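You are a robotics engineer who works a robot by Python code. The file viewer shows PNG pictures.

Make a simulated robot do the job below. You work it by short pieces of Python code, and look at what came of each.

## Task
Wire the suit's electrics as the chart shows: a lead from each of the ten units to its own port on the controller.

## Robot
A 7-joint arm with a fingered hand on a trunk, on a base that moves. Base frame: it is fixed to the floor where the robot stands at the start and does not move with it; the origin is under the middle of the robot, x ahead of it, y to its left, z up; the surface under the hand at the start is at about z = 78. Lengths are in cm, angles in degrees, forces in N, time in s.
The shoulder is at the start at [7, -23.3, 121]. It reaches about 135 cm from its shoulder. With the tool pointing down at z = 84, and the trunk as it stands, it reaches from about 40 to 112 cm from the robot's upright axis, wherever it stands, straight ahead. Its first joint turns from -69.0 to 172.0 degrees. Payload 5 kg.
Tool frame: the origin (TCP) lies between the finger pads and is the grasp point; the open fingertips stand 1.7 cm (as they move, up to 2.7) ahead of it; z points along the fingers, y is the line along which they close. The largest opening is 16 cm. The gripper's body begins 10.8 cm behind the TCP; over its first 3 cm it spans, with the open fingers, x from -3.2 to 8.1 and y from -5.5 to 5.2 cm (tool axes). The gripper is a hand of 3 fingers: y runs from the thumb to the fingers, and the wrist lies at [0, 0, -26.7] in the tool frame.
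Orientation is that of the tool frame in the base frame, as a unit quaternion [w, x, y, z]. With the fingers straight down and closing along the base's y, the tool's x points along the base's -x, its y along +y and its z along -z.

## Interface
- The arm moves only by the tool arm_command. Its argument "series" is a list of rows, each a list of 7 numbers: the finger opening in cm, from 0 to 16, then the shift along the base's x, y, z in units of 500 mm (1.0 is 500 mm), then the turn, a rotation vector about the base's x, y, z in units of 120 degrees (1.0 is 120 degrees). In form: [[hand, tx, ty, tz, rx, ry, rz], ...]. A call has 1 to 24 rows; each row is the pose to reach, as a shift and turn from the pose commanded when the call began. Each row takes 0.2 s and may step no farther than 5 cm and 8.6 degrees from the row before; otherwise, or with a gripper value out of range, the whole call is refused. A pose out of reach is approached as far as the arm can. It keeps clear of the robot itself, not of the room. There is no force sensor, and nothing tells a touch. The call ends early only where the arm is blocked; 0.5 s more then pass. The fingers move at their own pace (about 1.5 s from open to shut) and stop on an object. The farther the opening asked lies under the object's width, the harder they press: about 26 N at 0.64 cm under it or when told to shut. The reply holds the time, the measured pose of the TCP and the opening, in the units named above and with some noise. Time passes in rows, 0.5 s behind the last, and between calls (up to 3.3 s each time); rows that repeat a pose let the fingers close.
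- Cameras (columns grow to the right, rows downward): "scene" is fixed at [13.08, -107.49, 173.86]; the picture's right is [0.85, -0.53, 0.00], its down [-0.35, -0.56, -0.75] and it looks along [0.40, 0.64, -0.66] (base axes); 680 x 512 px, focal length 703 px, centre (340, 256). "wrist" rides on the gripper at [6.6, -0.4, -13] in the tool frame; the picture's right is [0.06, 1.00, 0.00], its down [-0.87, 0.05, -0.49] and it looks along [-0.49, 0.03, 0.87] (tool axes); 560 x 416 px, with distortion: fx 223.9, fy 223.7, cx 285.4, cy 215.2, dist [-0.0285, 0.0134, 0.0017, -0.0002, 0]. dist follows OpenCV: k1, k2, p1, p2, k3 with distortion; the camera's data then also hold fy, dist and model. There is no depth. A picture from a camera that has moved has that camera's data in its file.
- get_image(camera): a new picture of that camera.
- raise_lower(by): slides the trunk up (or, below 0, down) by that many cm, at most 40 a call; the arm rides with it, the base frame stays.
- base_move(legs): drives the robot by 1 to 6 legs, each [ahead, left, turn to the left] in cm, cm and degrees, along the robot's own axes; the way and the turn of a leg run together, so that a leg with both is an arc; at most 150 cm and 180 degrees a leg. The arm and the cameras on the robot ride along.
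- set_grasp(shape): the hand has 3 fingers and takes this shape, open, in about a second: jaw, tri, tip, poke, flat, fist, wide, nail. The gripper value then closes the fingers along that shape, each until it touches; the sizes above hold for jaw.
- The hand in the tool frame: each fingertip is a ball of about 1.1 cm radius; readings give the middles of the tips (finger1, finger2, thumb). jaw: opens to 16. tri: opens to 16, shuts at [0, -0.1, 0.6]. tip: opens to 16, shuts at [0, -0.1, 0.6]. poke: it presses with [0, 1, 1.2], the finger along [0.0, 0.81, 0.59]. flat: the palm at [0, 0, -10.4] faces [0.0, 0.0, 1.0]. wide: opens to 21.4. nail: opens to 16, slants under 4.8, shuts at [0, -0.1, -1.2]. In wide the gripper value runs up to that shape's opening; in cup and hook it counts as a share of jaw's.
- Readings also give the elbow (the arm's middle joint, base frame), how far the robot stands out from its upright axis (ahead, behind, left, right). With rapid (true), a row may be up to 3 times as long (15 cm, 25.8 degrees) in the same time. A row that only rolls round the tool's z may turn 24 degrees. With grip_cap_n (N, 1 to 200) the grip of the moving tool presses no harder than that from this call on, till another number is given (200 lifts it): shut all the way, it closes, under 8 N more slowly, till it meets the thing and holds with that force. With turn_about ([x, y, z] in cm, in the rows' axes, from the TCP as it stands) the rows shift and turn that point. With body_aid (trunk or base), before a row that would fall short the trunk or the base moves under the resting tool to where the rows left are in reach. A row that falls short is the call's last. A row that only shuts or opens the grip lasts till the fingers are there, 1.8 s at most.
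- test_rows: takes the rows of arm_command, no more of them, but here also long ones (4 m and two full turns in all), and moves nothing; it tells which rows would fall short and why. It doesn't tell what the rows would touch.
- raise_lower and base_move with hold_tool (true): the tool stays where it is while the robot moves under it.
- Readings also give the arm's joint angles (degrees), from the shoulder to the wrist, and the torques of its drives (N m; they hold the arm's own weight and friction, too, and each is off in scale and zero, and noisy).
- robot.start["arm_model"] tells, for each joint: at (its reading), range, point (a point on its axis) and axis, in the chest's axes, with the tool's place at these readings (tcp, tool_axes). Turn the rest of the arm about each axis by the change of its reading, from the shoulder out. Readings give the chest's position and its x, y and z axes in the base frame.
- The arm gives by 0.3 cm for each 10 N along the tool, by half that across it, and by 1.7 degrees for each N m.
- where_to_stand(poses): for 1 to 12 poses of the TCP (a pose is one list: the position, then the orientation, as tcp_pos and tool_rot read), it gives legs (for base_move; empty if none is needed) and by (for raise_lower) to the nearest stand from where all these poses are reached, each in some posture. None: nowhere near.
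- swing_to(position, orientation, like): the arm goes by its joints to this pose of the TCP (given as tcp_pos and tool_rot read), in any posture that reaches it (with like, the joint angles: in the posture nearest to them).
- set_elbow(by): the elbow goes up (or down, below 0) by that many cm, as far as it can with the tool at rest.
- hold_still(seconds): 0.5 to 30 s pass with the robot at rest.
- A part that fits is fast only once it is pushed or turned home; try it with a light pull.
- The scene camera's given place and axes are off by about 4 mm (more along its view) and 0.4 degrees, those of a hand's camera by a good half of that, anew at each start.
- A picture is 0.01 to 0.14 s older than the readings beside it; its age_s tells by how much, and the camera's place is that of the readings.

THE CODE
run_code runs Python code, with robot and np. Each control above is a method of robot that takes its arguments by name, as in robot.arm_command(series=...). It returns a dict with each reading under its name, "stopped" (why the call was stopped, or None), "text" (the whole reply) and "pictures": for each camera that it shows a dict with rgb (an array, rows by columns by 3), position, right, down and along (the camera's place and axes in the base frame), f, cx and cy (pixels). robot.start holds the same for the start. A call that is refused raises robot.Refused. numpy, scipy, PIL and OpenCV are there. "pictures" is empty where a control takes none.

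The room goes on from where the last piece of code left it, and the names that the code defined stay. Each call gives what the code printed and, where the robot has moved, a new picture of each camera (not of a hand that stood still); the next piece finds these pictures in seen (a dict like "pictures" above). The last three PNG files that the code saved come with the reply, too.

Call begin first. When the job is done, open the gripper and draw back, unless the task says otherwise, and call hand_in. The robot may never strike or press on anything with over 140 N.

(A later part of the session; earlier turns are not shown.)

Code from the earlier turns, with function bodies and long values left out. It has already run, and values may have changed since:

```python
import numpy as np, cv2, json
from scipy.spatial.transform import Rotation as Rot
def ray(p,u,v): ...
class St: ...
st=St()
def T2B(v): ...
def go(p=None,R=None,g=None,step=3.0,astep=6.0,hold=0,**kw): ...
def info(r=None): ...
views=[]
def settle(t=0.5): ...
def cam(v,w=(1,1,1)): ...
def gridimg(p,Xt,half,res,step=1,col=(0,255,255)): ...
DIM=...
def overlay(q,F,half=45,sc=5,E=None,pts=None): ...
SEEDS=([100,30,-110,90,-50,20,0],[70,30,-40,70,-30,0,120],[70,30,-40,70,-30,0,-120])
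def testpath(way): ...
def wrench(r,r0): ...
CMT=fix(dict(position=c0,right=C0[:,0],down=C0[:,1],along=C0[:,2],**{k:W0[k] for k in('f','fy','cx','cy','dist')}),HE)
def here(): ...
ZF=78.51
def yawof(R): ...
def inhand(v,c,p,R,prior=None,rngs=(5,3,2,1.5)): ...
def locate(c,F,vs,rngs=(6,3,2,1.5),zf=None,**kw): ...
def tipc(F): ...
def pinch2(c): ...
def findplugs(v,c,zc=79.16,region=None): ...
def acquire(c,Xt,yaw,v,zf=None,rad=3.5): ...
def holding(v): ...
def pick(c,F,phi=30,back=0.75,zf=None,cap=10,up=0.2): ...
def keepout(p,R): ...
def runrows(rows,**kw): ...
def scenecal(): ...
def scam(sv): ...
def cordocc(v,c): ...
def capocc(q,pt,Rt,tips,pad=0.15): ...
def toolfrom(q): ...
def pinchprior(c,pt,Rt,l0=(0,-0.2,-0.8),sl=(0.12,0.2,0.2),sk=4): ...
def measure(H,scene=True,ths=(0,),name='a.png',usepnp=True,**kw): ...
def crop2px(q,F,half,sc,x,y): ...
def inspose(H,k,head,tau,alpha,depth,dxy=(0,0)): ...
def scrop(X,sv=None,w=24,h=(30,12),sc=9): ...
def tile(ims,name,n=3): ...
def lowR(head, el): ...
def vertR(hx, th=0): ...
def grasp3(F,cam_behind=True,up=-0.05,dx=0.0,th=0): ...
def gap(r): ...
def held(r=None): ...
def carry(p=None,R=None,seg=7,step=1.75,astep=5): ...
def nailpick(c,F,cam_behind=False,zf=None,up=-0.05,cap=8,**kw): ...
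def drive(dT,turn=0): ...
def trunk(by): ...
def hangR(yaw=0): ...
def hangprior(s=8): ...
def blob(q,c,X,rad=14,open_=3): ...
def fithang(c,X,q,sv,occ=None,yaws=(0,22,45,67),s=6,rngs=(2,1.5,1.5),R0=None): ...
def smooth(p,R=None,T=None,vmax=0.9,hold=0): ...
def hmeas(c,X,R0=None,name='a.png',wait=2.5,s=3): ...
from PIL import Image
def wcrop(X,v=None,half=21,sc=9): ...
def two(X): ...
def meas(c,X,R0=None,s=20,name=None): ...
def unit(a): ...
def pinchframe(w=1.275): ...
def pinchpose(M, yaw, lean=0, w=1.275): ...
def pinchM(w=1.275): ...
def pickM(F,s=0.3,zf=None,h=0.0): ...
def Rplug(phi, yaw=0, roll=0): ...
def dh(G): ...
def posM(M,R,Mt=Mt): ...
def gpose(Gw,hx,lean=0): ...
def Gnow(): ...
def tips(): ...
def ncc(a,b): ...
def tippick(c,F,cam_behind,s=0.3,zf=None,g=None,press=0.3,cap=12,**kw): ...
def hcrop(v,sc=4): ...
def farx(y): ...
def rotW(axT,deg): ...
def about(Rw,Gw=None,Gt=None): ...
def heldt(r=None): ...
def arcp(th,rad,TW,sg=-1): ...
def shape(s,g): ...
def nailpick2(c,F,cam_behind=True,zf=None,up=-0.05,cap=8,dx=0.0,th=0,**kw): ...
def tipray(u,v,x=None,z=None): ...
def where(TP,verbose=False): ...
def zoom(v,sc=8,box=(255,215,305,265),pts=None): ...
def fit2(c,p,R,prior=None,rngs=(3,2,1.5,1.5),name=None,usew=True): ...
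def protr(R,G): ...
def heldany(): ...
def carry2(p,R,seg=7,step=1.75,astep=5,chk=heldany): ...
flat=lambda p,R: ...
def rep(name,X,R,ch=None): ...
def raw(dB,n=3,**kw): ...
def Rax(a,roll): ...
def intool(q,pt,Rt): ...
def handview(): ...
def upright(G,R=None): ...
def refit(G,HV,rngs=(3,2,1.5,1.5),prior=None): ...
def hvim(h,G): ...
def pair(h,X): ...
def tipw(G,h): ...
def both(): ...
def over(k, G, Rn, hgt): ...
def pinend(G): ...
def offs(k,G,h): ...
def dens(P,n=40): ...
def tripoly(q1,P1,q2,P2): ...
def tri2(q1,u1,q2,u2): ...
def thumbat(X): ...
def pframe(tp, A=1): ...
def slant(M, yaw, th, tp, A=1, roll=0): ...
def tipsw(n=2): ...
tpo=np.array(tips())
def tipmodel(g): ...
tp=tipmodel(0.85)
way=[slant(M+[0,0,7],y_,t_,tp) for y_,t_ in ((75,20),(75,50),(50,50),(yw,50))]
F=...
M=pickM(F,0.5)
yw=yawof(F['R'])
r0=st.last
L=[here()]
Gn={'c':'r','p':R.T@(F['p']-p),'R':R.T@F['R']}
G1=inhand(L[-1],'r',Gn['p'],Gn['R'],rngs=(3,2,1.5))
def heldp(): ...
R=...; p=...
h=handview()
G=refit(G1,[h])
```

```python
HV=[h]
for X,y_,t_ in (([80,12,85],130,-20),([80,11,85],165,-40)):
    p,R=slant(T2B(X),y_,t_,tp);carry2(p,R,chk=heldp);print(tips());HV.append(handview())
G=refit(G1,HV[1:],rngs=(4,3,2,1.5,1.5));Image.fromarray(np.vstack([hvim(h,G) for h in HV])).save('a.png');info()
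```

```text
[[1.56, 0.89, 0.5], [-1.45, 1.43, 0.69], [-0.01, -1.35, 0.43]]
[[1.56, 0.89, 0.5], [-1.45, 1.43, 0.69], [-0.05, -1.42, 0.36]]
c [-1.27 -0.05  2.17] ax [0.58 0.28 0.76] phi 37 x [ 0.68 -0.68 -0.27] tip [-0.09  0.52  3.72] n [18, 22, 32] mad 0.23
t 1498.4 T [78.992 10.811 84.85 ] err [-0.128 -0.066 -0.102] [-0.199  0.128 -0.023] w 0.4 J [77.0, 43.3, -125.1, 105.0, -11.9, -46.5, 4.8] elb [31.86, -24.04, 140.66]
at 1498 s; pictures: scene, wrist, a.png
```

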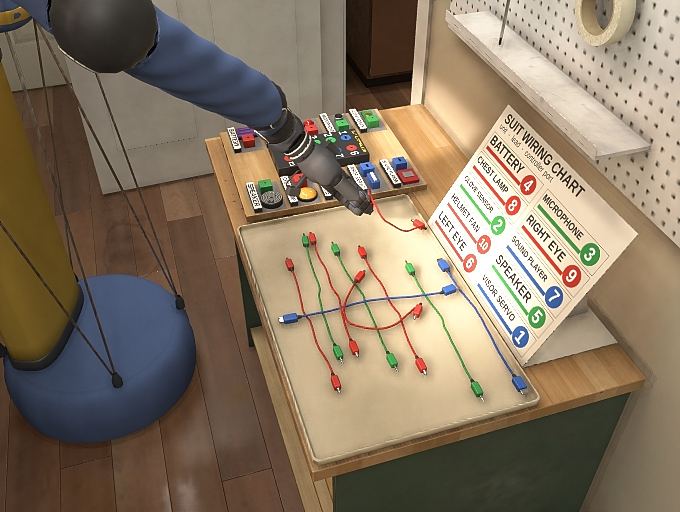

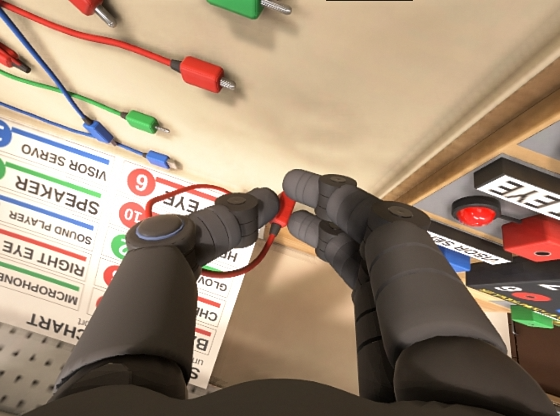

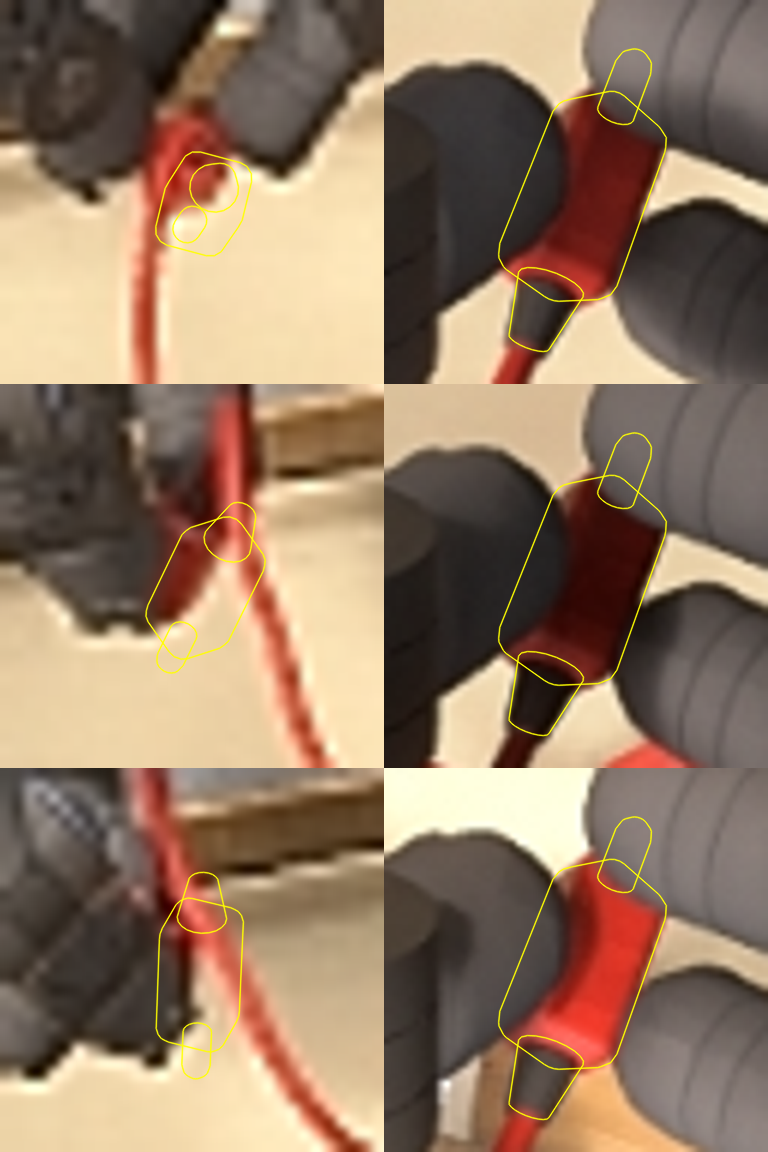

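```python
HV=[]
for X,y_,t_ in (([80,11,84],165,0),([80,11,84],195,5)):
    p,R=slant(T2B(X),y_,t_,tp);carry2(p,R,chk=heldp);print(tips());HV.append(handview())
G=refit(Gn,HV,rngs=(3,2,1.5,1.5));Image.fromarray(np.vstack([hvim(h,G) for h in HV])).save('a.png');info()
```

```text
[[1.53, 0.83, 0.59], [-1.45, 1.43, 0.69], [-0.04, -1.36, 0.49]]
[[1.53, 0.83, 0.59], [-1.45, 1.43, 0.69], [-0.04, -1.36, 0.49]]
c [-0.81 -0.03  1.39] ax [0.53 0.29 0.8 ] phi 34 x [ 0.47 -0.88  0.01] tip [0.27 0.57 3.  ] n [7, 50, 35] mad 0.10
t 1504.3 T [79.416 10.441 84.49 ] err [-0.075 -0.066 -0.076] [-0.197 -0.212  0.128] w 0.21 J [85.4, 26.5, -124.0, 79.8, -57.7, 5.2, -5.5] elb [48.4, -18.03, 145.98]
at 1504 s; pictures: scene, wrist, a.png
```

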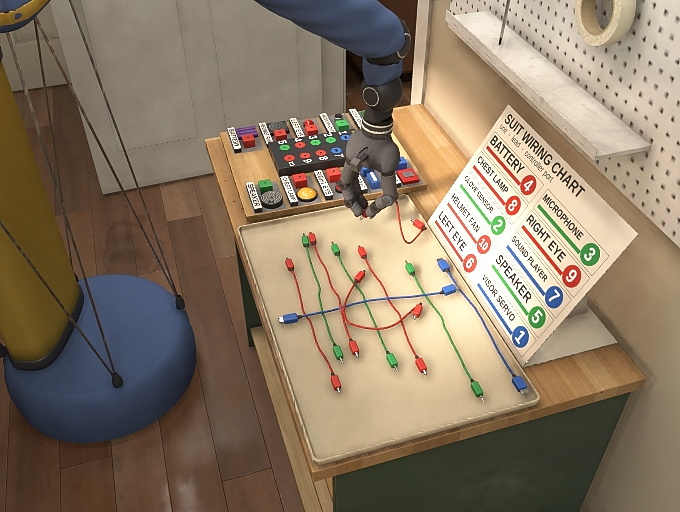

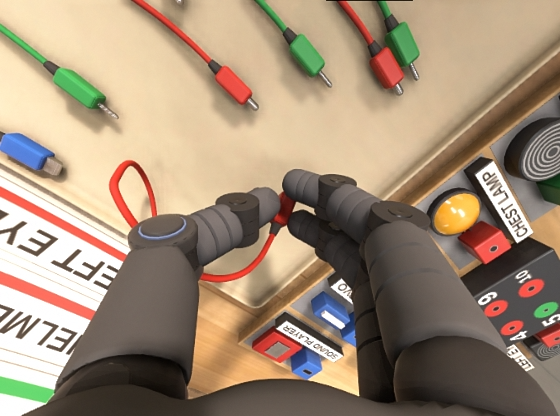

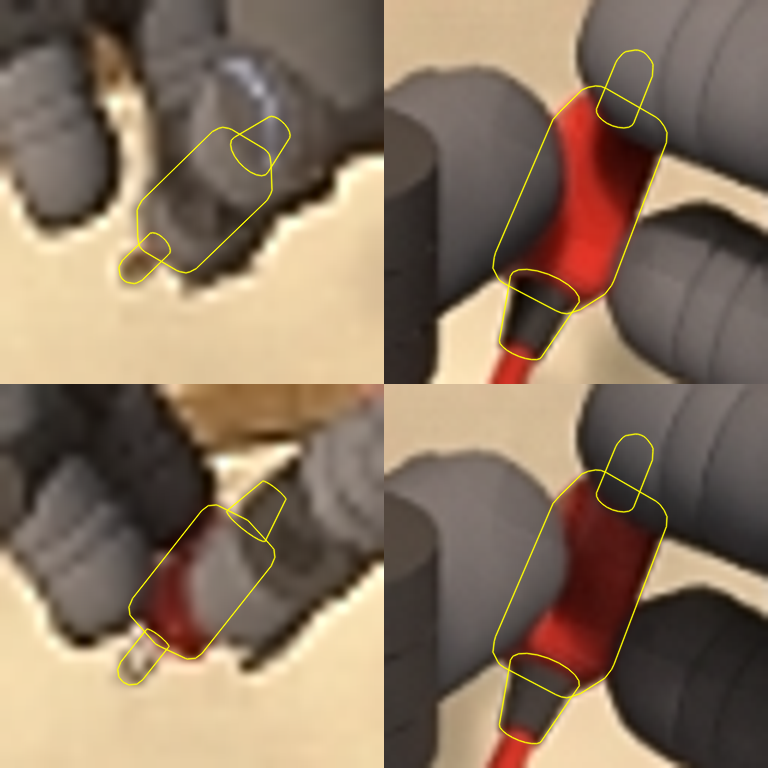

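```python
def pivot(G,Xt,yaw,tilt=15,phi1=0,slide=0.35,cap=3,zf=None,n=12,A=1):
    zf=ZF if zf is None else zf;tpn=np.array(tips());Mt,C=pframe(tpn,A);rp=DIM[G['c']]['rp']
    a=C.T@G['R'][:,2];phi=np.degrees(np.arctan2(a[0],a[2]));t=C.T@(tipc(G)-Mt);print('phi %.0f tip(n,u,z)'%phi,t.round(2))
    P=T2B([Xt[0],Xt[1],zf+rp]);rows=[]
    for k in np.linspace(0,1,n+1):
        ph=phi+(phi1-phi)*k;ti=tilt*(1-k);th=ti-ph
        tk=Rot.from_euler('y',ph-phi,degrees=True).apply(t);tk=tk-np.array([np.sin(np.radians(ph)),0,np.cos(np.radians(ph))])*(0.08+slide*k)
        R=slant(P,yaw,th,tpn,A)[1];rows.append((P-R@(Mt+C@tk),R,0))
    p,R,_=rows[0];carry2(p+[0,0,2],R,chk=heldp);h=handview();dz=(h['pt']+h['Rt']@tipc(G))[2]-(st.p+st.R@tipc(G))[2];print('dz %.2f'%dz)
    rows=[(p-[0,0,dz],R,0) for p,R,_ in rows];p=rows[0][0];go(p+[0,0,0.4],step=0.8,grip_cap_n=cap);r0=st.last;go(p,step=0.2,hold=1);print(wrench(st.last,r0).round(1));L=[handview()]
    runrows(rows[1:n//2+1]);print(wrench(st.last,r0).round(1),tips());L.append(handview())
    runrows(rows[n//2+1:]);print(wrench(st.last,r0).round(1),tips());L.append(handview())
    go(st.p+[0,0,2],step=0.7,grip_cap_n=6);L.append(handview());print(tips())
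    Rd=C@Rot.from_euler('y',phi1-phi,degrees=True).as_matrix()@C.T;Gn=dict(G);Gn['R']=Rd@G['R'];Gn['p']=Mt+Rd@(G['p']-Mt)-Gn['R'][:,2]*slide
    return Gn,L
Gn,L=pivot(G,[80,11],195)
Image.fromarray(np.vstack([hvim(h,Gn) for h in L])).save('a.png')
```

```text
phi 37 tip(n,u,z) [1.14 0.17 2.41]
dz -0.18
[ 0.8  0.7 -0.1]
[ 0.3  1.1 -3.1] [[1.53, 0.59, 0.68], [-1.51, 0.63, 0.67], [-0.01, -0.82, 0.38]]
[ 2.3  1.8 -8.1] [[1.53, 0.59, 0.68], [-1.51, 0.63, 0.67], [-0.01, -0.82, 0.38]]
[[1.53, 0.59, 0.68], [-1.51, 0.63, 0.67], [-0.02, -0.8, 0.42]]
at 1516 s; pictures: scene, wrist, a.png
```

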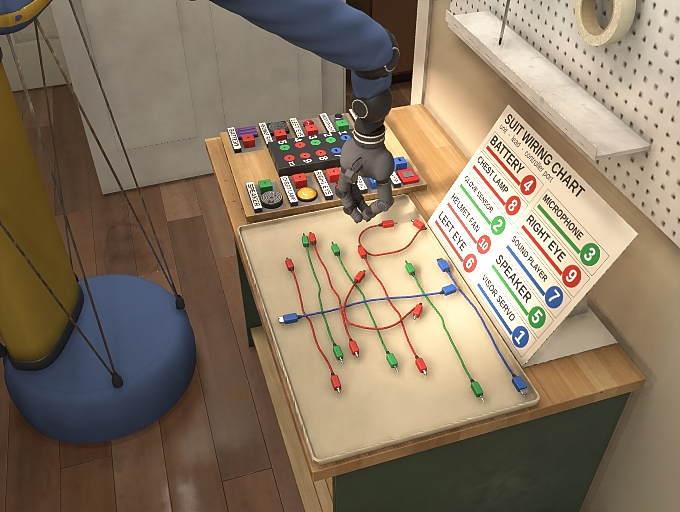

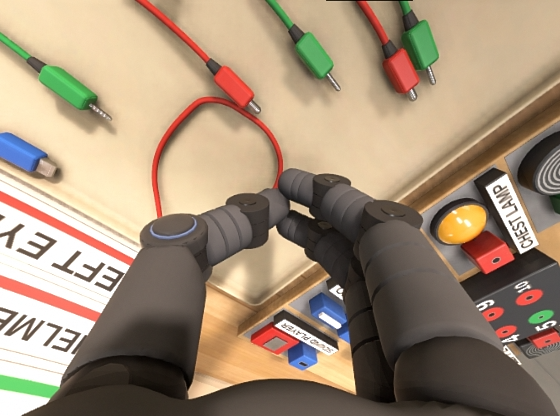

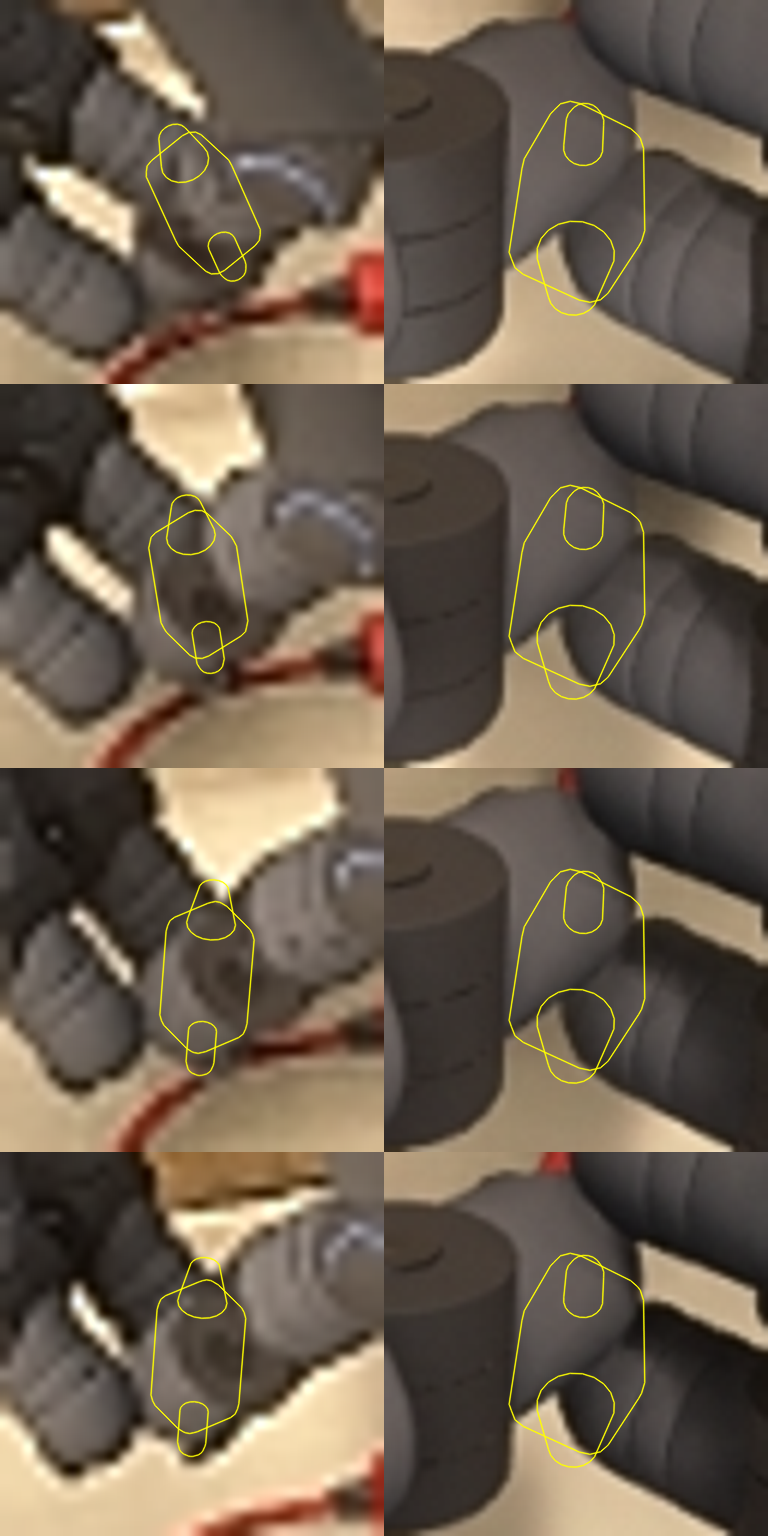

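```python
W=[v for v in views[-14:] if 'dist' in v][-6:]
print([v['id'] for v in W],[v.get('read',{}).get('fingertips') for v in W])
Image.fromarray(np.hstack([cv2.resize(v['rgb'][150:290,220:350],None,fx=2.8,fy=2.8,interpolation=cv2.INTER_CUBIC) for v in W[:4]])).save('a.png')
```

```text
[676, 678, 680, 682, 684, 686] [[[1.53, 0.83, 0.59], [-1.45, 1.43, 0.69], [-0.04, -1.36, 0.49]], [[1.51, 0.75, 0.58], [-1.47, 0.84, 0.61], [0.04, -0.95, 0.34]], [[1.53, 0.59, 0.68], [-1.51, 0.63, 0.67], [-0.01, -0.82, 0.38]], [[1.53, 0.59, 0.68], [-1.51, 0.63, 0.67], [-0.01, -0.82, 0.38]], [[1.53, 0.59, 0.68], [-1.51, 0.63, 0.67], [-0.01, -0.82, 0.38]], [[1.53, 0.59, 0.68], [-1.51, 0.63, 0.67], [-0.02, -0.8, 0.42]]]
at 1516 s; pictures: a.png
```

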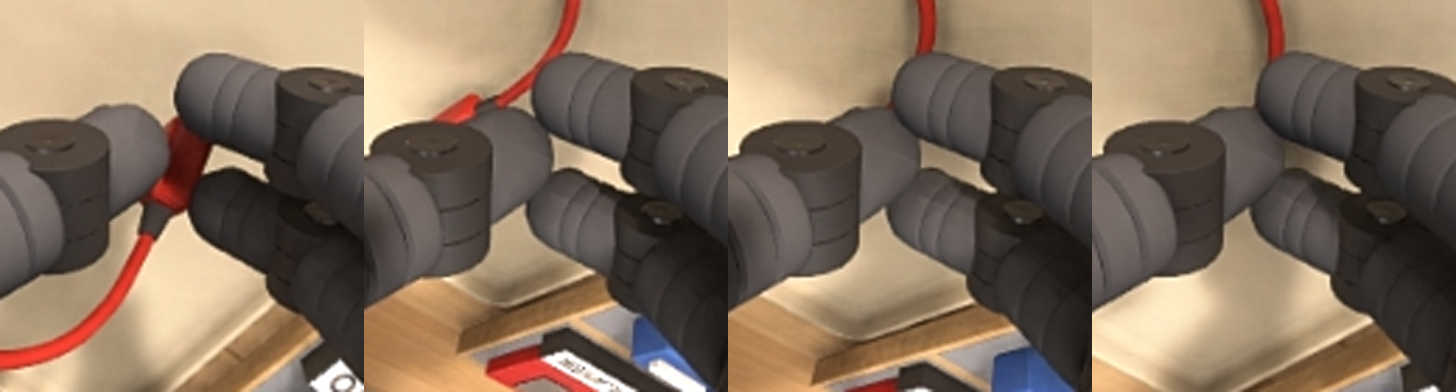

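```python
go(st.p+[0,0,6],g=7,grip_cap_n=20);p,R=gpose(T2B([70,20,92]),130);go(p,R);p,R=gpose(T2B([66,27,90]),90);go(p,R,hold=1);h=handview()
a=gridimg(h['q'],np.array([66.5,33,82.5]),(4,4),0.016)
p,R=gpose(T2B([82,3,87]),90);go(st.p+[0,0,2]);go(p,R,hold=1);v=here();print(findplugs(v,'r',79.15,(84,8,9)))
Image.fromarray(a).save('a.png')
```

```text
[(array([84.606, 10.283]), np.float64(178.3504446771104)), (array([90.961,  8.217]), np.float64(119.05391538483649)), (array([76.584,  3.065]), np.float64(75.94782298979594))]
at 1528 s; pictures: scene, wrist, a.png
```

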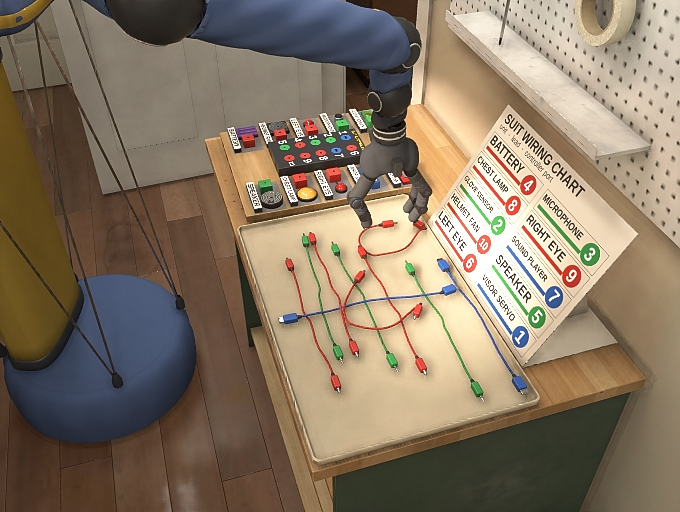

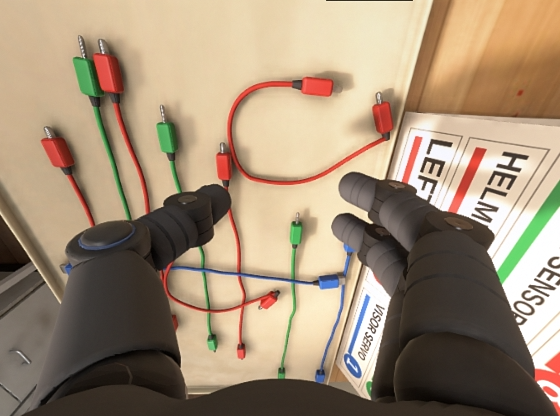

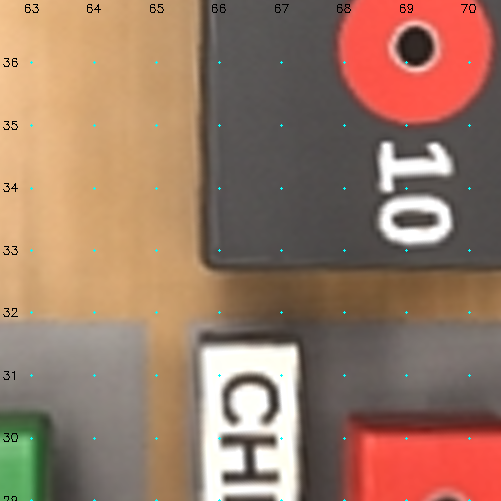

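```python
def onx(u,v,x):
    o,d=ray(CMT,u,v);return (o+d*(x-o[0])/d[0]).round(2)
print('g=2: thumb',onx(232,200,1.25),onx(148,232,1.5),'finger',onx(352,183,2.7),onx(408,213,2.8))
print('held: thumb',onx(237,200,1.25),onx(150,230,1.5),'finger',onx(337,180,2.7),onx(397,210,2.8))
print('g=7: thumb',onx(178,203,1.25),onx(97,245,1.5),'finger',onx(392,186,2.7),onx(460,224,2.8),tips())
print(SEEDS)
```

```text
g=2: thumb [ 1.25 -2.89 -1.84] [ 1.5  -5.42 -5.66] finger [ 2.7   3.5  -1.95] [ 2.8   4.88 -5.27]
held: thumb [ 1.25 -2.62 -1.81] [ 1.5  -5.42 -5.51] finger [ 2.7   2.76 -1.63] [ 2.8   4.52 -5.06]
g=7: thumb [ 1.25 -5.57 -2.55] [ 1.5  -6.73 -6.63] finger [ 2.7   5.63 -2.02] [ 2.8   6.57 -5.93] [[1.49, 4.49, 0.74], [-1.53, 4.6, 0.61], [0.0, -4.71, 0.56]]
([100, 30, -110, 90, -50, 20, 0], [70, 30, -40, 70, -30, 0, 120], [70, 30, -40, 70, -30, 0, -120])
at 1528 s; pictures: none, as the robot has not moved
```

```python
def tpclosed(A=1,w=1.275):
    d=np.sqrt((w+1.93)**2-1.49**2-0.25**2)/2
    t=np.array([[1.52,d,0.66],[-1.48,d,0.68],[0,-d,0.44]]);return t
def g0(c): return np.sqrt((DIM[c]['w']+2.2)**2-1.5**2)-2.21   # opening at first touch
def crop(v,f=3.2): return cv2.resize(v['rgb'][150:290,220:350],None,fx=f,fy=f,interpolation=cv2.INTER_CUBIC)
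def pd(A=1): t=np.array(tips());return np.linalg.norm(t[A]-t[2])
def slantpick(c,F,th=62,s=0.55,A=1,zf=None,cap=5,lift=1.2,**kw):
    w=DIM[c]['w'];ga=g0(c)+0.65;gb=g0(c)+0.15
    p,R=slant(pickM(F,s,zf),yawof(F['R']),th,tipmodel(ga),A);go(p+[0,0,2.2],R,g=ga,hold=1,grip_cap_n=cap);v=here();F=locate(c,F,[v],rngs=(3,2,1.5),zf=zf,**kw)
    M=pickM(F,s,zf);yw=yawof(F['R']);p,R=slant(M,yw,th,tipmodel(ga),A);go(p+[0,0,0.9],R);r0=st.last;go(p+[0,0,0.0],step=0.3);L=[here()]
    p,R=slant(M,yw,th,tipmodel(gb),A);go(p+[0,0,-0.1],R,g=gb,hold=2)
    p,R=slant(M,yw,th,tpclosed(A,w),A);go(p+[0,0,-0.2],R,g=0,hold=2)
    p,R=slant(M,yw,th,tips(),A);go(p+[0,0,-0.25],R,hold=1);print('F',wrench(st.last,r0).round(1),'h',(tipsw(1)[:,2]-(zf or ZF)).round(2),tips(),'%.2f'%pd(A));L.append(views[-1])
    pt,Rt=toolfrom(cam(views[-1]));G={'c':c,'p':Rt.T@(F['p']-pt),'R':Rt.T@F['R']}
    go(st.p+[0,0,lift+0.25],step=0.5);L.append(here());print(tips(),'%.2f'%pd(A))
    return G,L
F=acquire('r',np.array([84.6,10.3]),0,v);yw=yawof(F['R']);M=pickM(F,0.55);tp=tipmodel(1.5)
way=[slant(M+[0,0,7],y_,t_,tp) for y_,t_ in ((75,20),(75,55),(40,60),(yw,62))]
assert testpath(way)
go(g=1.6)
for p,R in way: go(p,R)
G,L=slantpick('r',F)
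for i in range(3):
    go(st.p+[0,0,0.5]);go(st.p-[0,0,0.5]);settle(4);L.append(here());print(tips(),'%.2f'%pd())
Image.fromarray(np.vstack([np.hstack([crop(v) for v in L[:3]]),np.hstack([crop(v) for v in L[3:]])])).save('a.png')
```

```text
c [84.588 10.273 79.144] yaw -1.8 pitch -0.0 roll -0.2 n [107] mad 0.06
c [84.45  10.305 79.136] yaw -0.5 pitch -0.3 roll 0.5 n [90] mad 0.08
F [-1.  -0.3  7.1] h [2.94 1.03 1.1 ] [[1.52, 0.67, 0.53], [-1.51, 1.68, 0.82], [0.01, -0.9, 0.44]] 3.02
[[1.53, 0.93, 0.49], [-1.46, 1.41, 0.75], [0.04, -1.42, 0.57]] 3.21
[[1.53, 0.93, 0.49], [-1.48, 1.59, 0.77], [0.04, -1.42, 0.57]] 3.38
[[1.53, 0.93, 0.49], [-1.48, 1.59, 0.77], [0.04, -1.42, 0.57]] 3.38
[[1.53, 0.93, 0.49], [-1.48, 1.59, 0.77], [0.04, -1.42, 0.57]] 3.38
at 1561 s; pictures: scene, wrist, a.png
```

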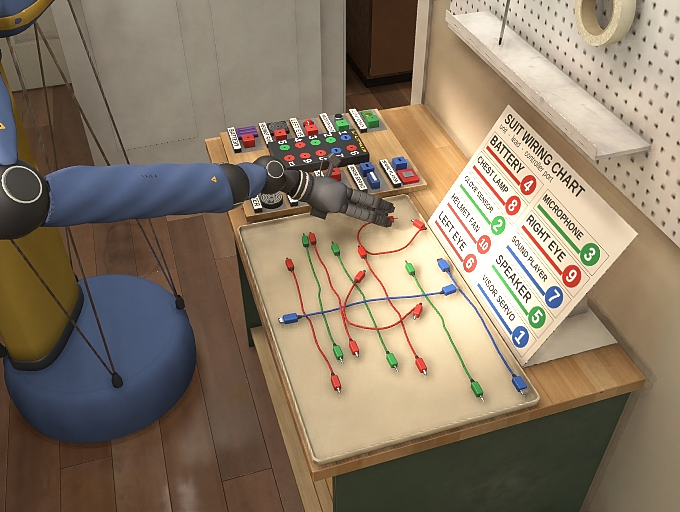

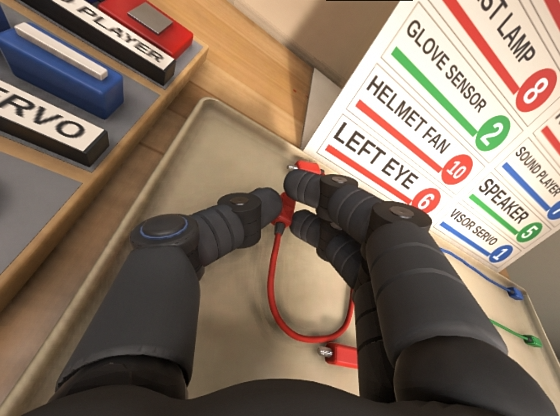

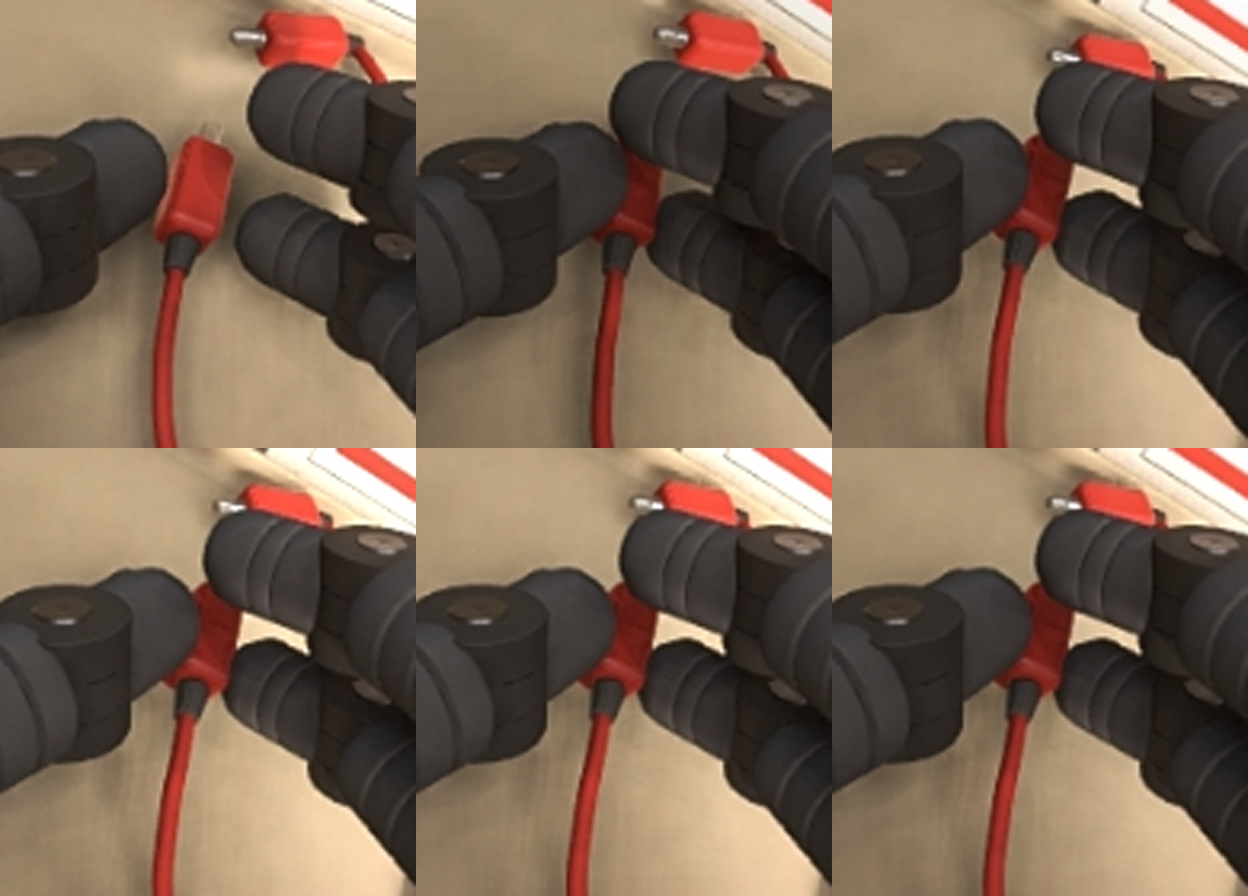

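```python
L=[here()];go(st.p+[0,0,0.5],grip_cap_n=14)
for i in range(5):
    runrows([(st.p+[0,0,0.5*(-1)**(j+1)*(j%2==0)],st.R,0) for j in range(8)]);L.append(here());print(tips(),'%.2f'%pd())
    if pd()<2.8: break
go(st.p+[0,0,0.1],grip_cap_n=5);print(tips())
while len(L)<6: L.append(L[-1])
Image.fromarray(np.vstack([np.hstack([crop(v) for v in L[:3]]),np.hstack([crop(v) for v in L[3:]])])).save('a.png')
```

```text
[[1.45, 0.65, 0.41], [-1.48, 1.59, 0.77], [-0.09, -1.22, 0.51]] 3.15
[[1.45, 0.65, 0.41], [-1.48, 1.59, 0.77], [-0.09, -1.22, 0.51]] 3.15
[[1.45, 0.65, 0.41], [-1.48, 1.59, 0.77], [-0.09, -1.22, 0.51]] 3.15
[[1.45, 0.65, 0.41], [-1.48, 1.59, 0.77], [-0.09, -1.22, 0.51]] 3.15
[[1.45, 0.65, 0.41], [-1.48, 1.59, 0.77], [-0.09, -1.22, 0.51]] 3.15
[[1.44, 0.78, 0.44], [-1.48, 1.59, 0.77], [-0.09, -1.22, 0.51]]
at 1575 s; pictures: scene, wrist, a.png
```

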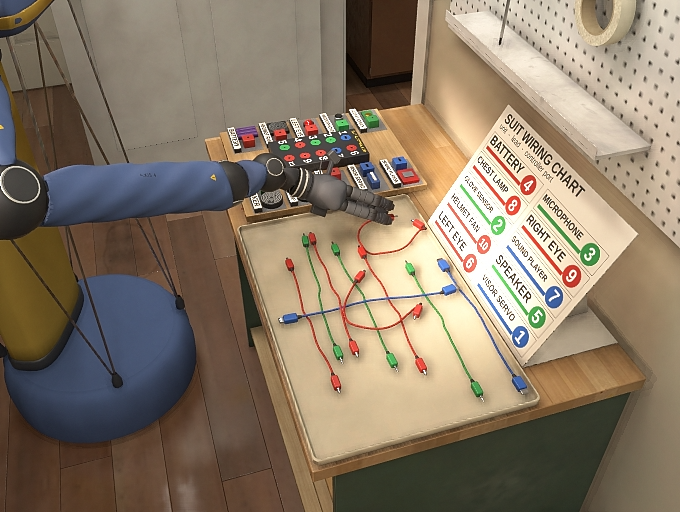

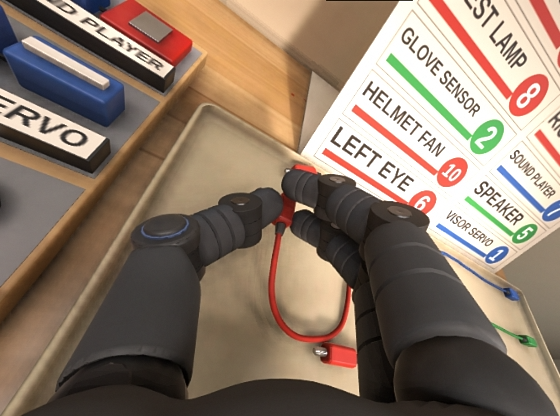

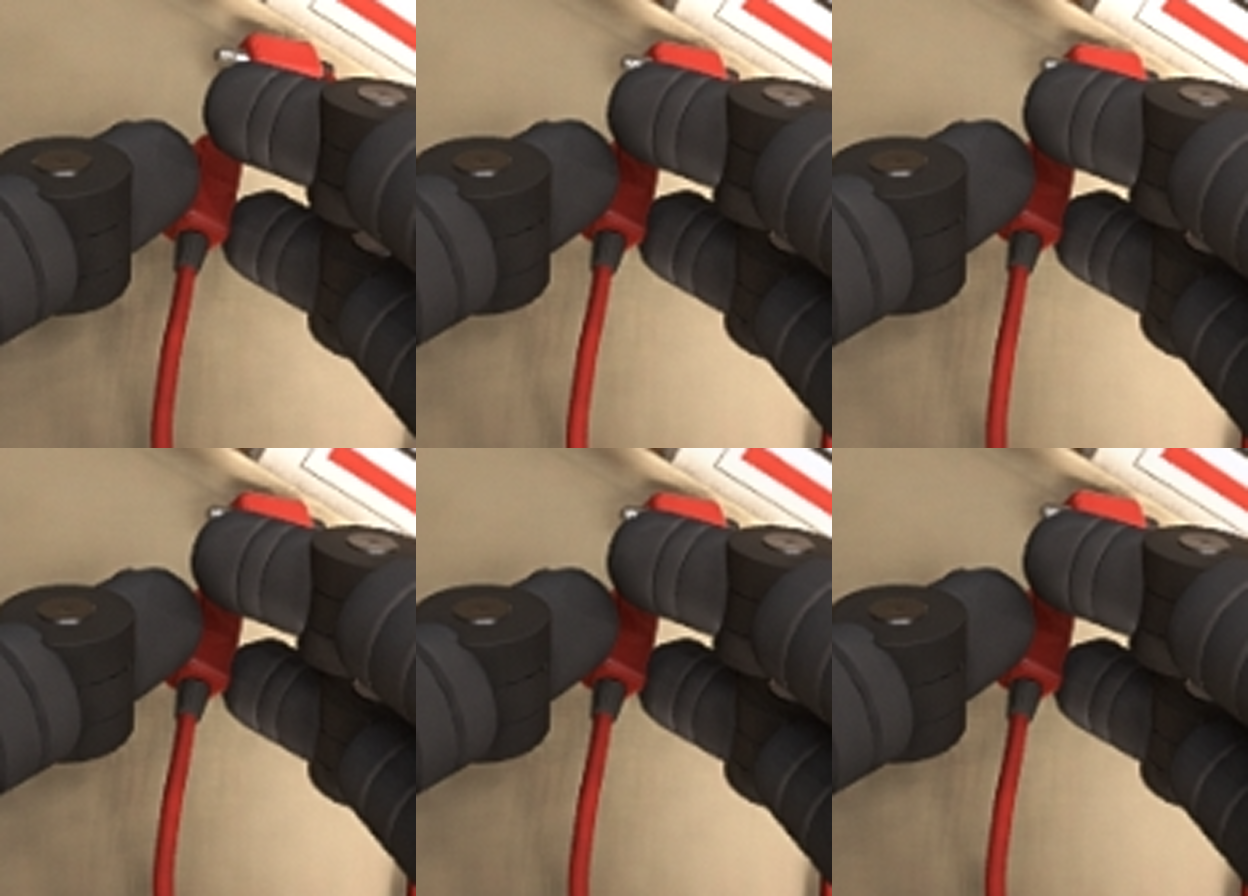

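```python
def ptool(X,y_,t_,A=1): return slant(T2B(X),y_,t_,tpclosed(A),A)
HV=[]
go(st.p+[0,0,3],step=1)
for X,y_,t_ in (([82,11,84],20,45),([81,11,84.5],75,20),([80,11,84.5],100,-22),([80,11,84.5],195,0)):
    carry2(*ptool(X,y_,t_),chk=heldp);print(tips(),'%.2f'%pd());HV.append(handview())
G1=refit(G,[HV[2],HV[3]],rngs=(3,2,1.5,1.5));print(dh({**G,'n':0,'mad':0}))
Image.fromarray(np.vstack([hvim(h,G1) for h in HV])).save('a.png');info()
```

```text
[[1.49, 0.71, 0.54], [-1.5, 1.55, 0.71], [-0.04, -1.22, 0.53]] 3.14
[[1.51, 0.99, 0.49], [-1.5, 1.55, 0.71], [-0.04, -1.22, 0.53]] 3.14
[[1.51, 0.99, 0.49], [-1.5, 1.55, 0.71], [-0.04, -1.22, 0.53]] 3.14
[[1.51, 0.99, 0.49], [-1.5, 1.55, 0.71], [-0.04, -1.22, 0.53]] 3.14
c [-0.93  0.06  1.43] ax [0.4  0.14 0.91] phi 24 x [ 0.66 -0.73 -0.18] tip [-0.12  0.34  3.27] n [46, 41, 39] mad 0.12
c [-0.81  0.14  1.22] ax [0.45 0.14 0.88] phi 27 x [ 0.49 -0.86 -0.12] tip [0.11 0.41 3.01] n 0 mad 0.00
t 1592.0 T [79.369 10.386 85.01 ] err [-0.113 -0.044 -0.023] [ 0.09  -0.071 -0.249] w 0.17 J [84.2, 31.4, -119.8, 83.2, -55.5, 2.6, -9.2] elb [44.24, -20.64, 144.71]
at 1592 s; pictures: scene, wrist, a.png
```

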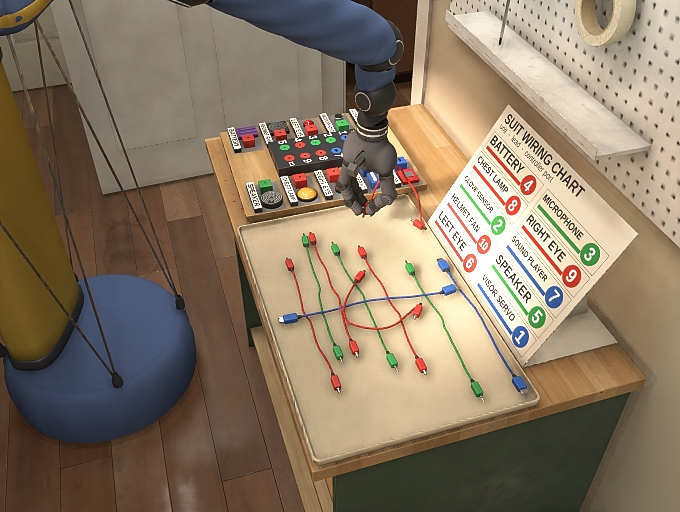

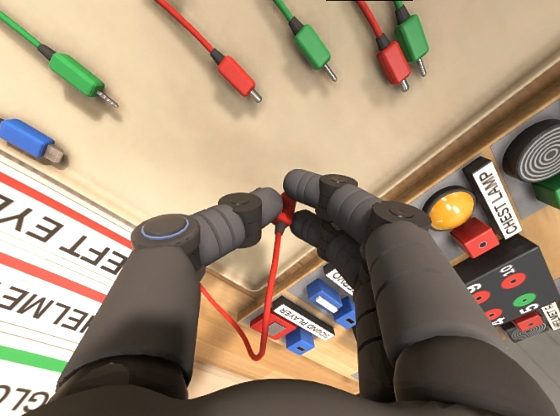

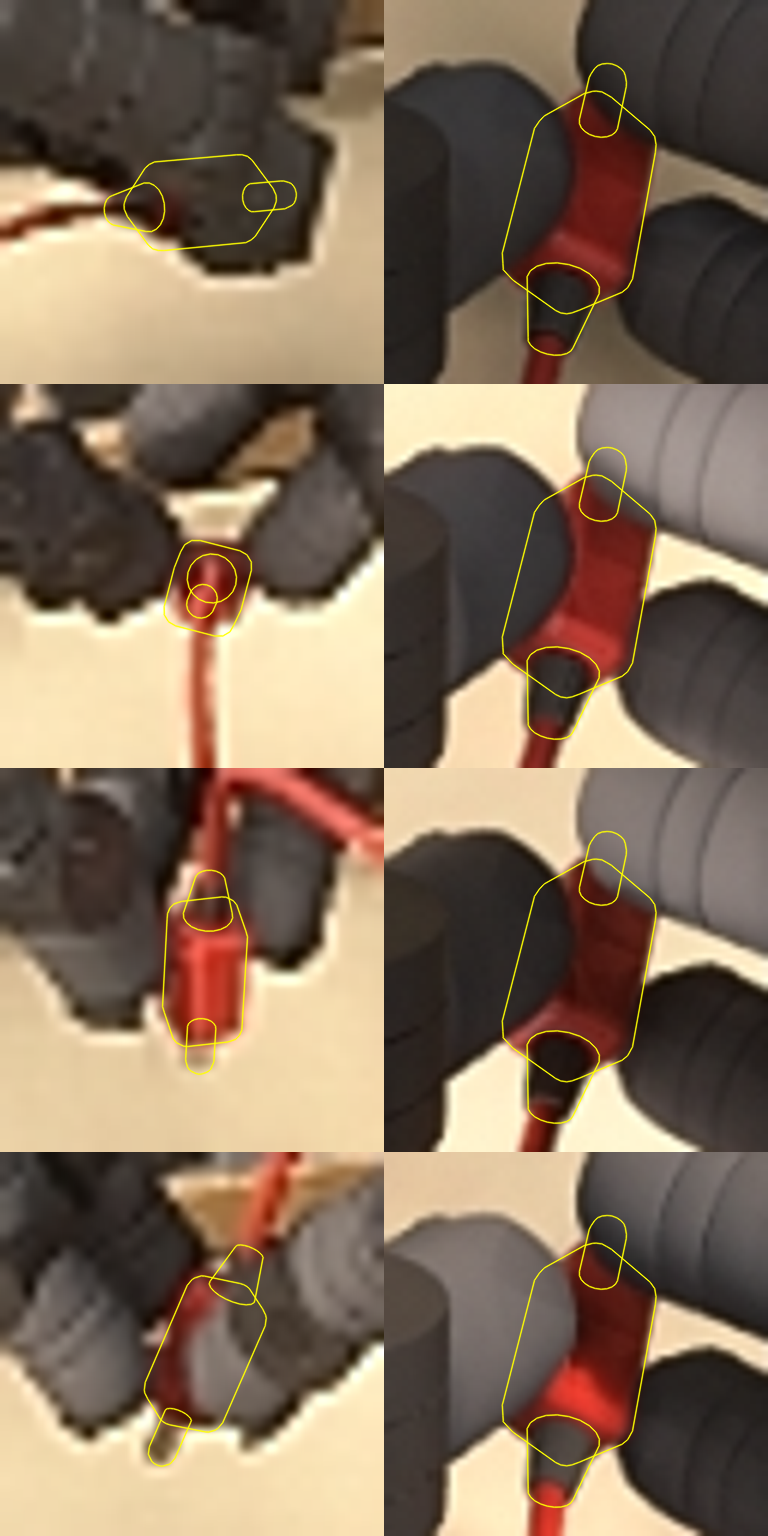

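```python
G=G1
def approach(k,G,yaw,A=1,high=5):
    Rn=ptool([0,0,0],yaw,0,A)[1];p,R=over(k,G,Rn,high);carry2(p,R,chk=heldp);p,R=over(k,G,Rn,0.7);go(p,R,step=1,hold=1)
    for i in range(3):
        h=handview();o,a=offs(k,G,h);print('off',o.round(2),'ax',a.round(2),tips())
        go(st.p-T2B(o-[0,0,0.45]),hold=1)
        if np.linalg.norm(o[:2])<0.1: break
    return handview()
carry2(*ptool([82,18,89],185,-10),chk=heldp)
h=approach('6',G,180);print(offs('6',G,h));G2=refit(G,[h],rngs=(2,1.5));print(offs('6',G2,h))
Image.fromarray(hvim(h,G)).save('a.png')
```

```text
off [-0.02 -0.04  0.74] ax [ 0. -0. -1.] [[1.51, 0.99, 0.49], [-1.5, 1.55, 0.71], [-0.04, -1.22, 0.53]]
(array([0.004, 0.056, 0.513]), array([ 0.004, -0.001, -1.   ]))
c [-0.58  0.08  0.81] ax [0.38 0.18 0.91] phi 23 x [ 0.7  -0.69 -0.16] tip [0.19 0.44 2.65] n [7, 41] mad 0.08
(array([-0.544, -0.033,  0.934]), array([ 0.001,  0.042, -0.999]))
at 1600 s; pictures: scene, wrist, a.png
```

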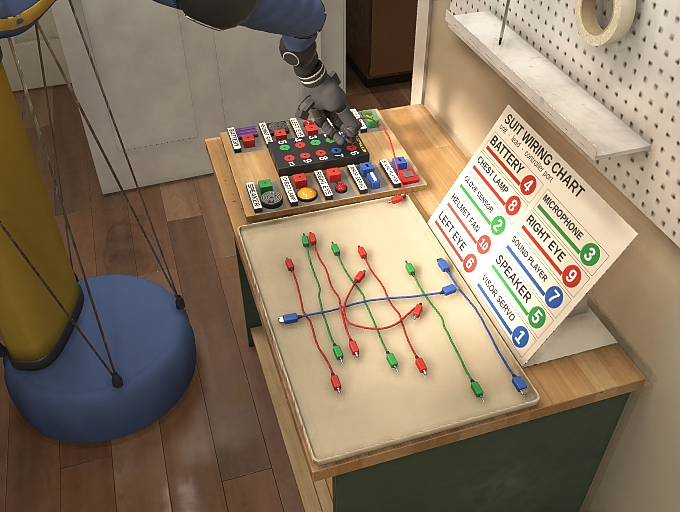

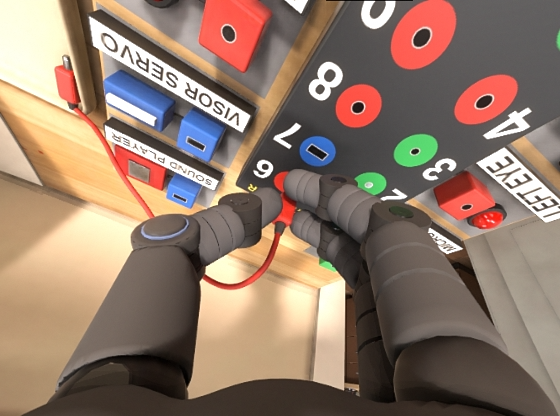

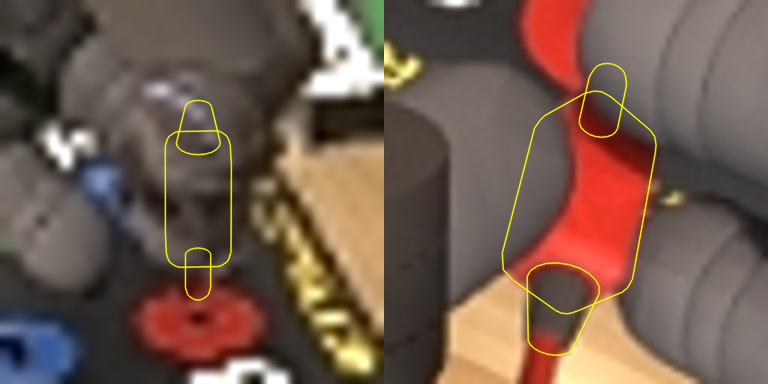

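```python
def push(k,G,dmax,cap=14,fmax=15,step=0.25,n=8):
    go(hold=2,grip_cap_n=cap);h=handview();o,a=offs(k,G,h);r0=st.last;z0=st.p[2]-o[2];L=[h]
    go(st.p-T2B([o[0],o[1],0])*0.7+[0,0,-(o[2]+0.1)],step=0.25,hold=1)
    for i in range(n):
        h=handview();o,a=offs(k,G,h);F=wrench(st.last,r0);dc=z0-st.p[2];L.append(h)
        print('cmd %.2f depth %.2f'%(dc,-o[2]),'xy',o[:2].round(2),'F',F.round(1),'pd %.2f'%pd())
        if -o[2]>dmax-0.06 or F[2]>fmax or dc+o[2]>0.6 or not heldp(): break
        go(st.p-[0,0,min(step,dmax+o[2]+0.08)],hold=1)
    return L,z0
L,z0=push('6',G,0.75)
ims=[hvim(h,G) for h in L];Image.fromarray(np.vstack([ims[0]]+ims[-3:])).save('a.png')
```

```text
cmd 0.10 depth 0.09 xy [0.01 0.04] F [ 1.8  0.8 -1.4] pd 3.10
cmd 0.35 depth 0.37 xy [-0.01  0.04] F [0.7 0.2 1.9] pd 2.98
cmd 0.60 depth 0.60 xy [0.   0.07] F [2.  0.3 0.2] pd 2.86
at 1605 s; pictures: scene, wrist, a.png
```

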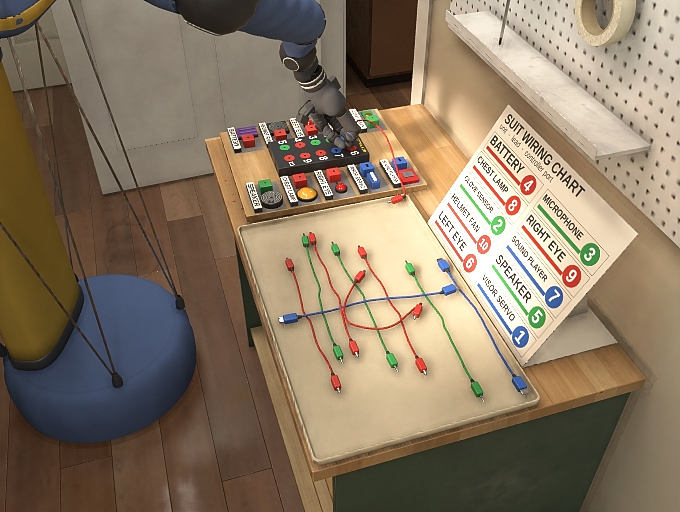

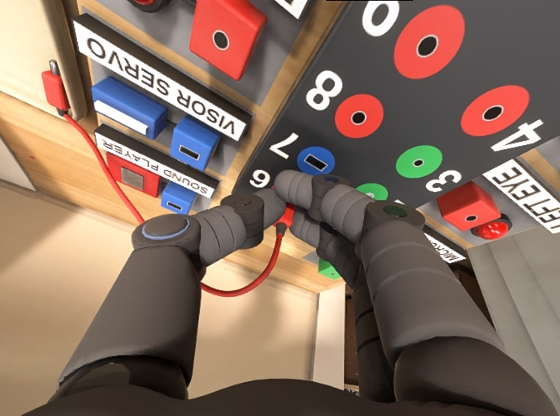

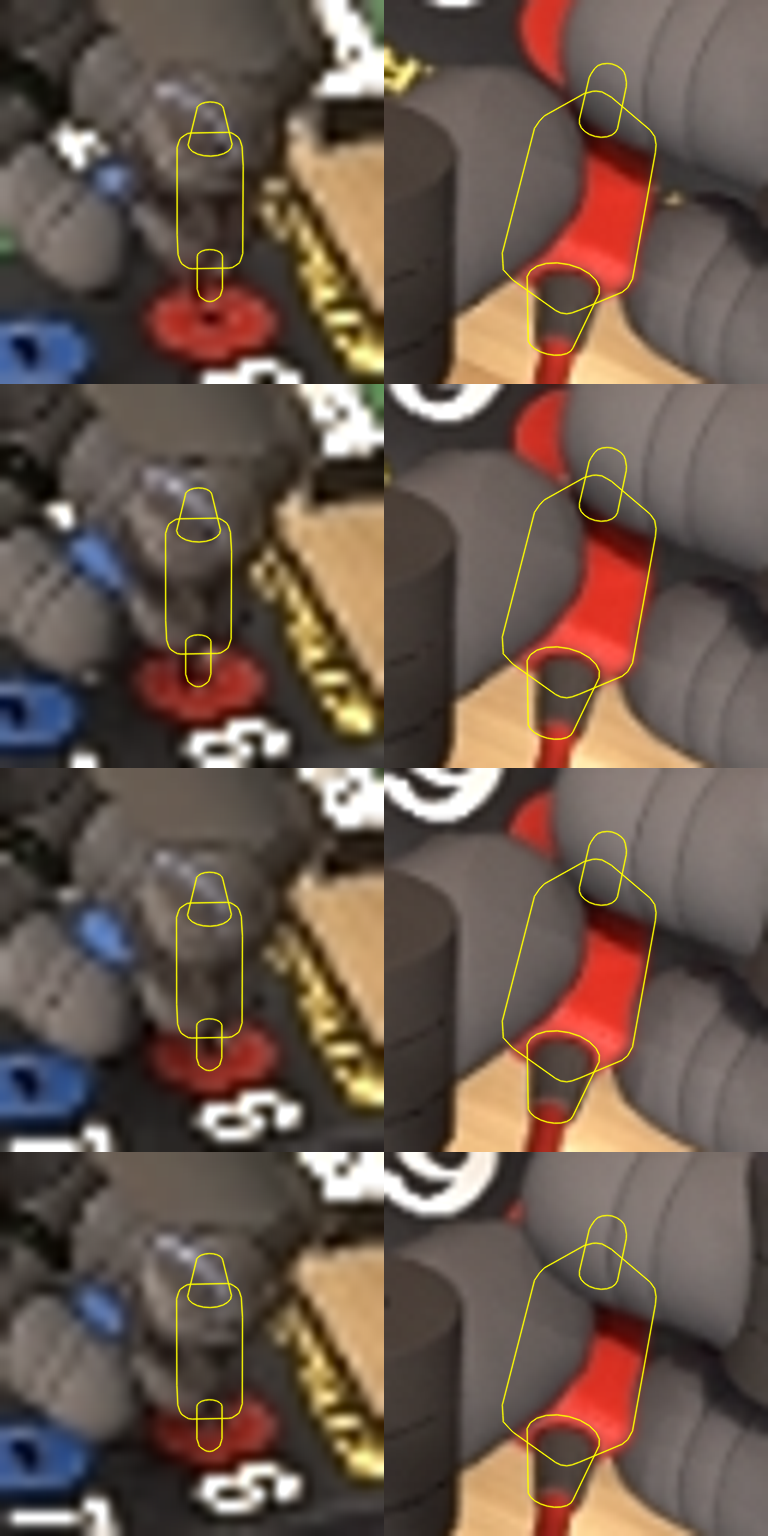

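```python
r0=L[0]['v']['r'] if 'joint torques' in L[0]['v']['r'] else st.last
for dz in (0.25,0.2):
    go(st.p-[0,0,dz],hold=1,grip_cap_n=10);h=handview();o,a=offs('6',G,h);F=wrench(st.last,r0);L.append(h)
    print('cmd %.2f depth %.2f'%(z0-st.p[2],-o[2]),'xy',o[:2].round(2),'F',F.round(1),'pd %.2f'%pd(),tips())
    if F[2]>6 or pd()<2.7: break
go(hold=1,grip_cap_n=3)
Image.fromarray(np.vstack([hvim(h,G) for h in L[-2:]])).save('a.png')
```

```text
cmd 0.85 depth 0.70 xy [0.03 0.08] F [-3.   0.4  6.5] pd 2.94 [[1.49, 0.48, 0.26], [-1.51, 1.51, 0.73], [0.03, -0.97, 0.38]]
at 1607 s; pictures: scene, wrist, a.png
```

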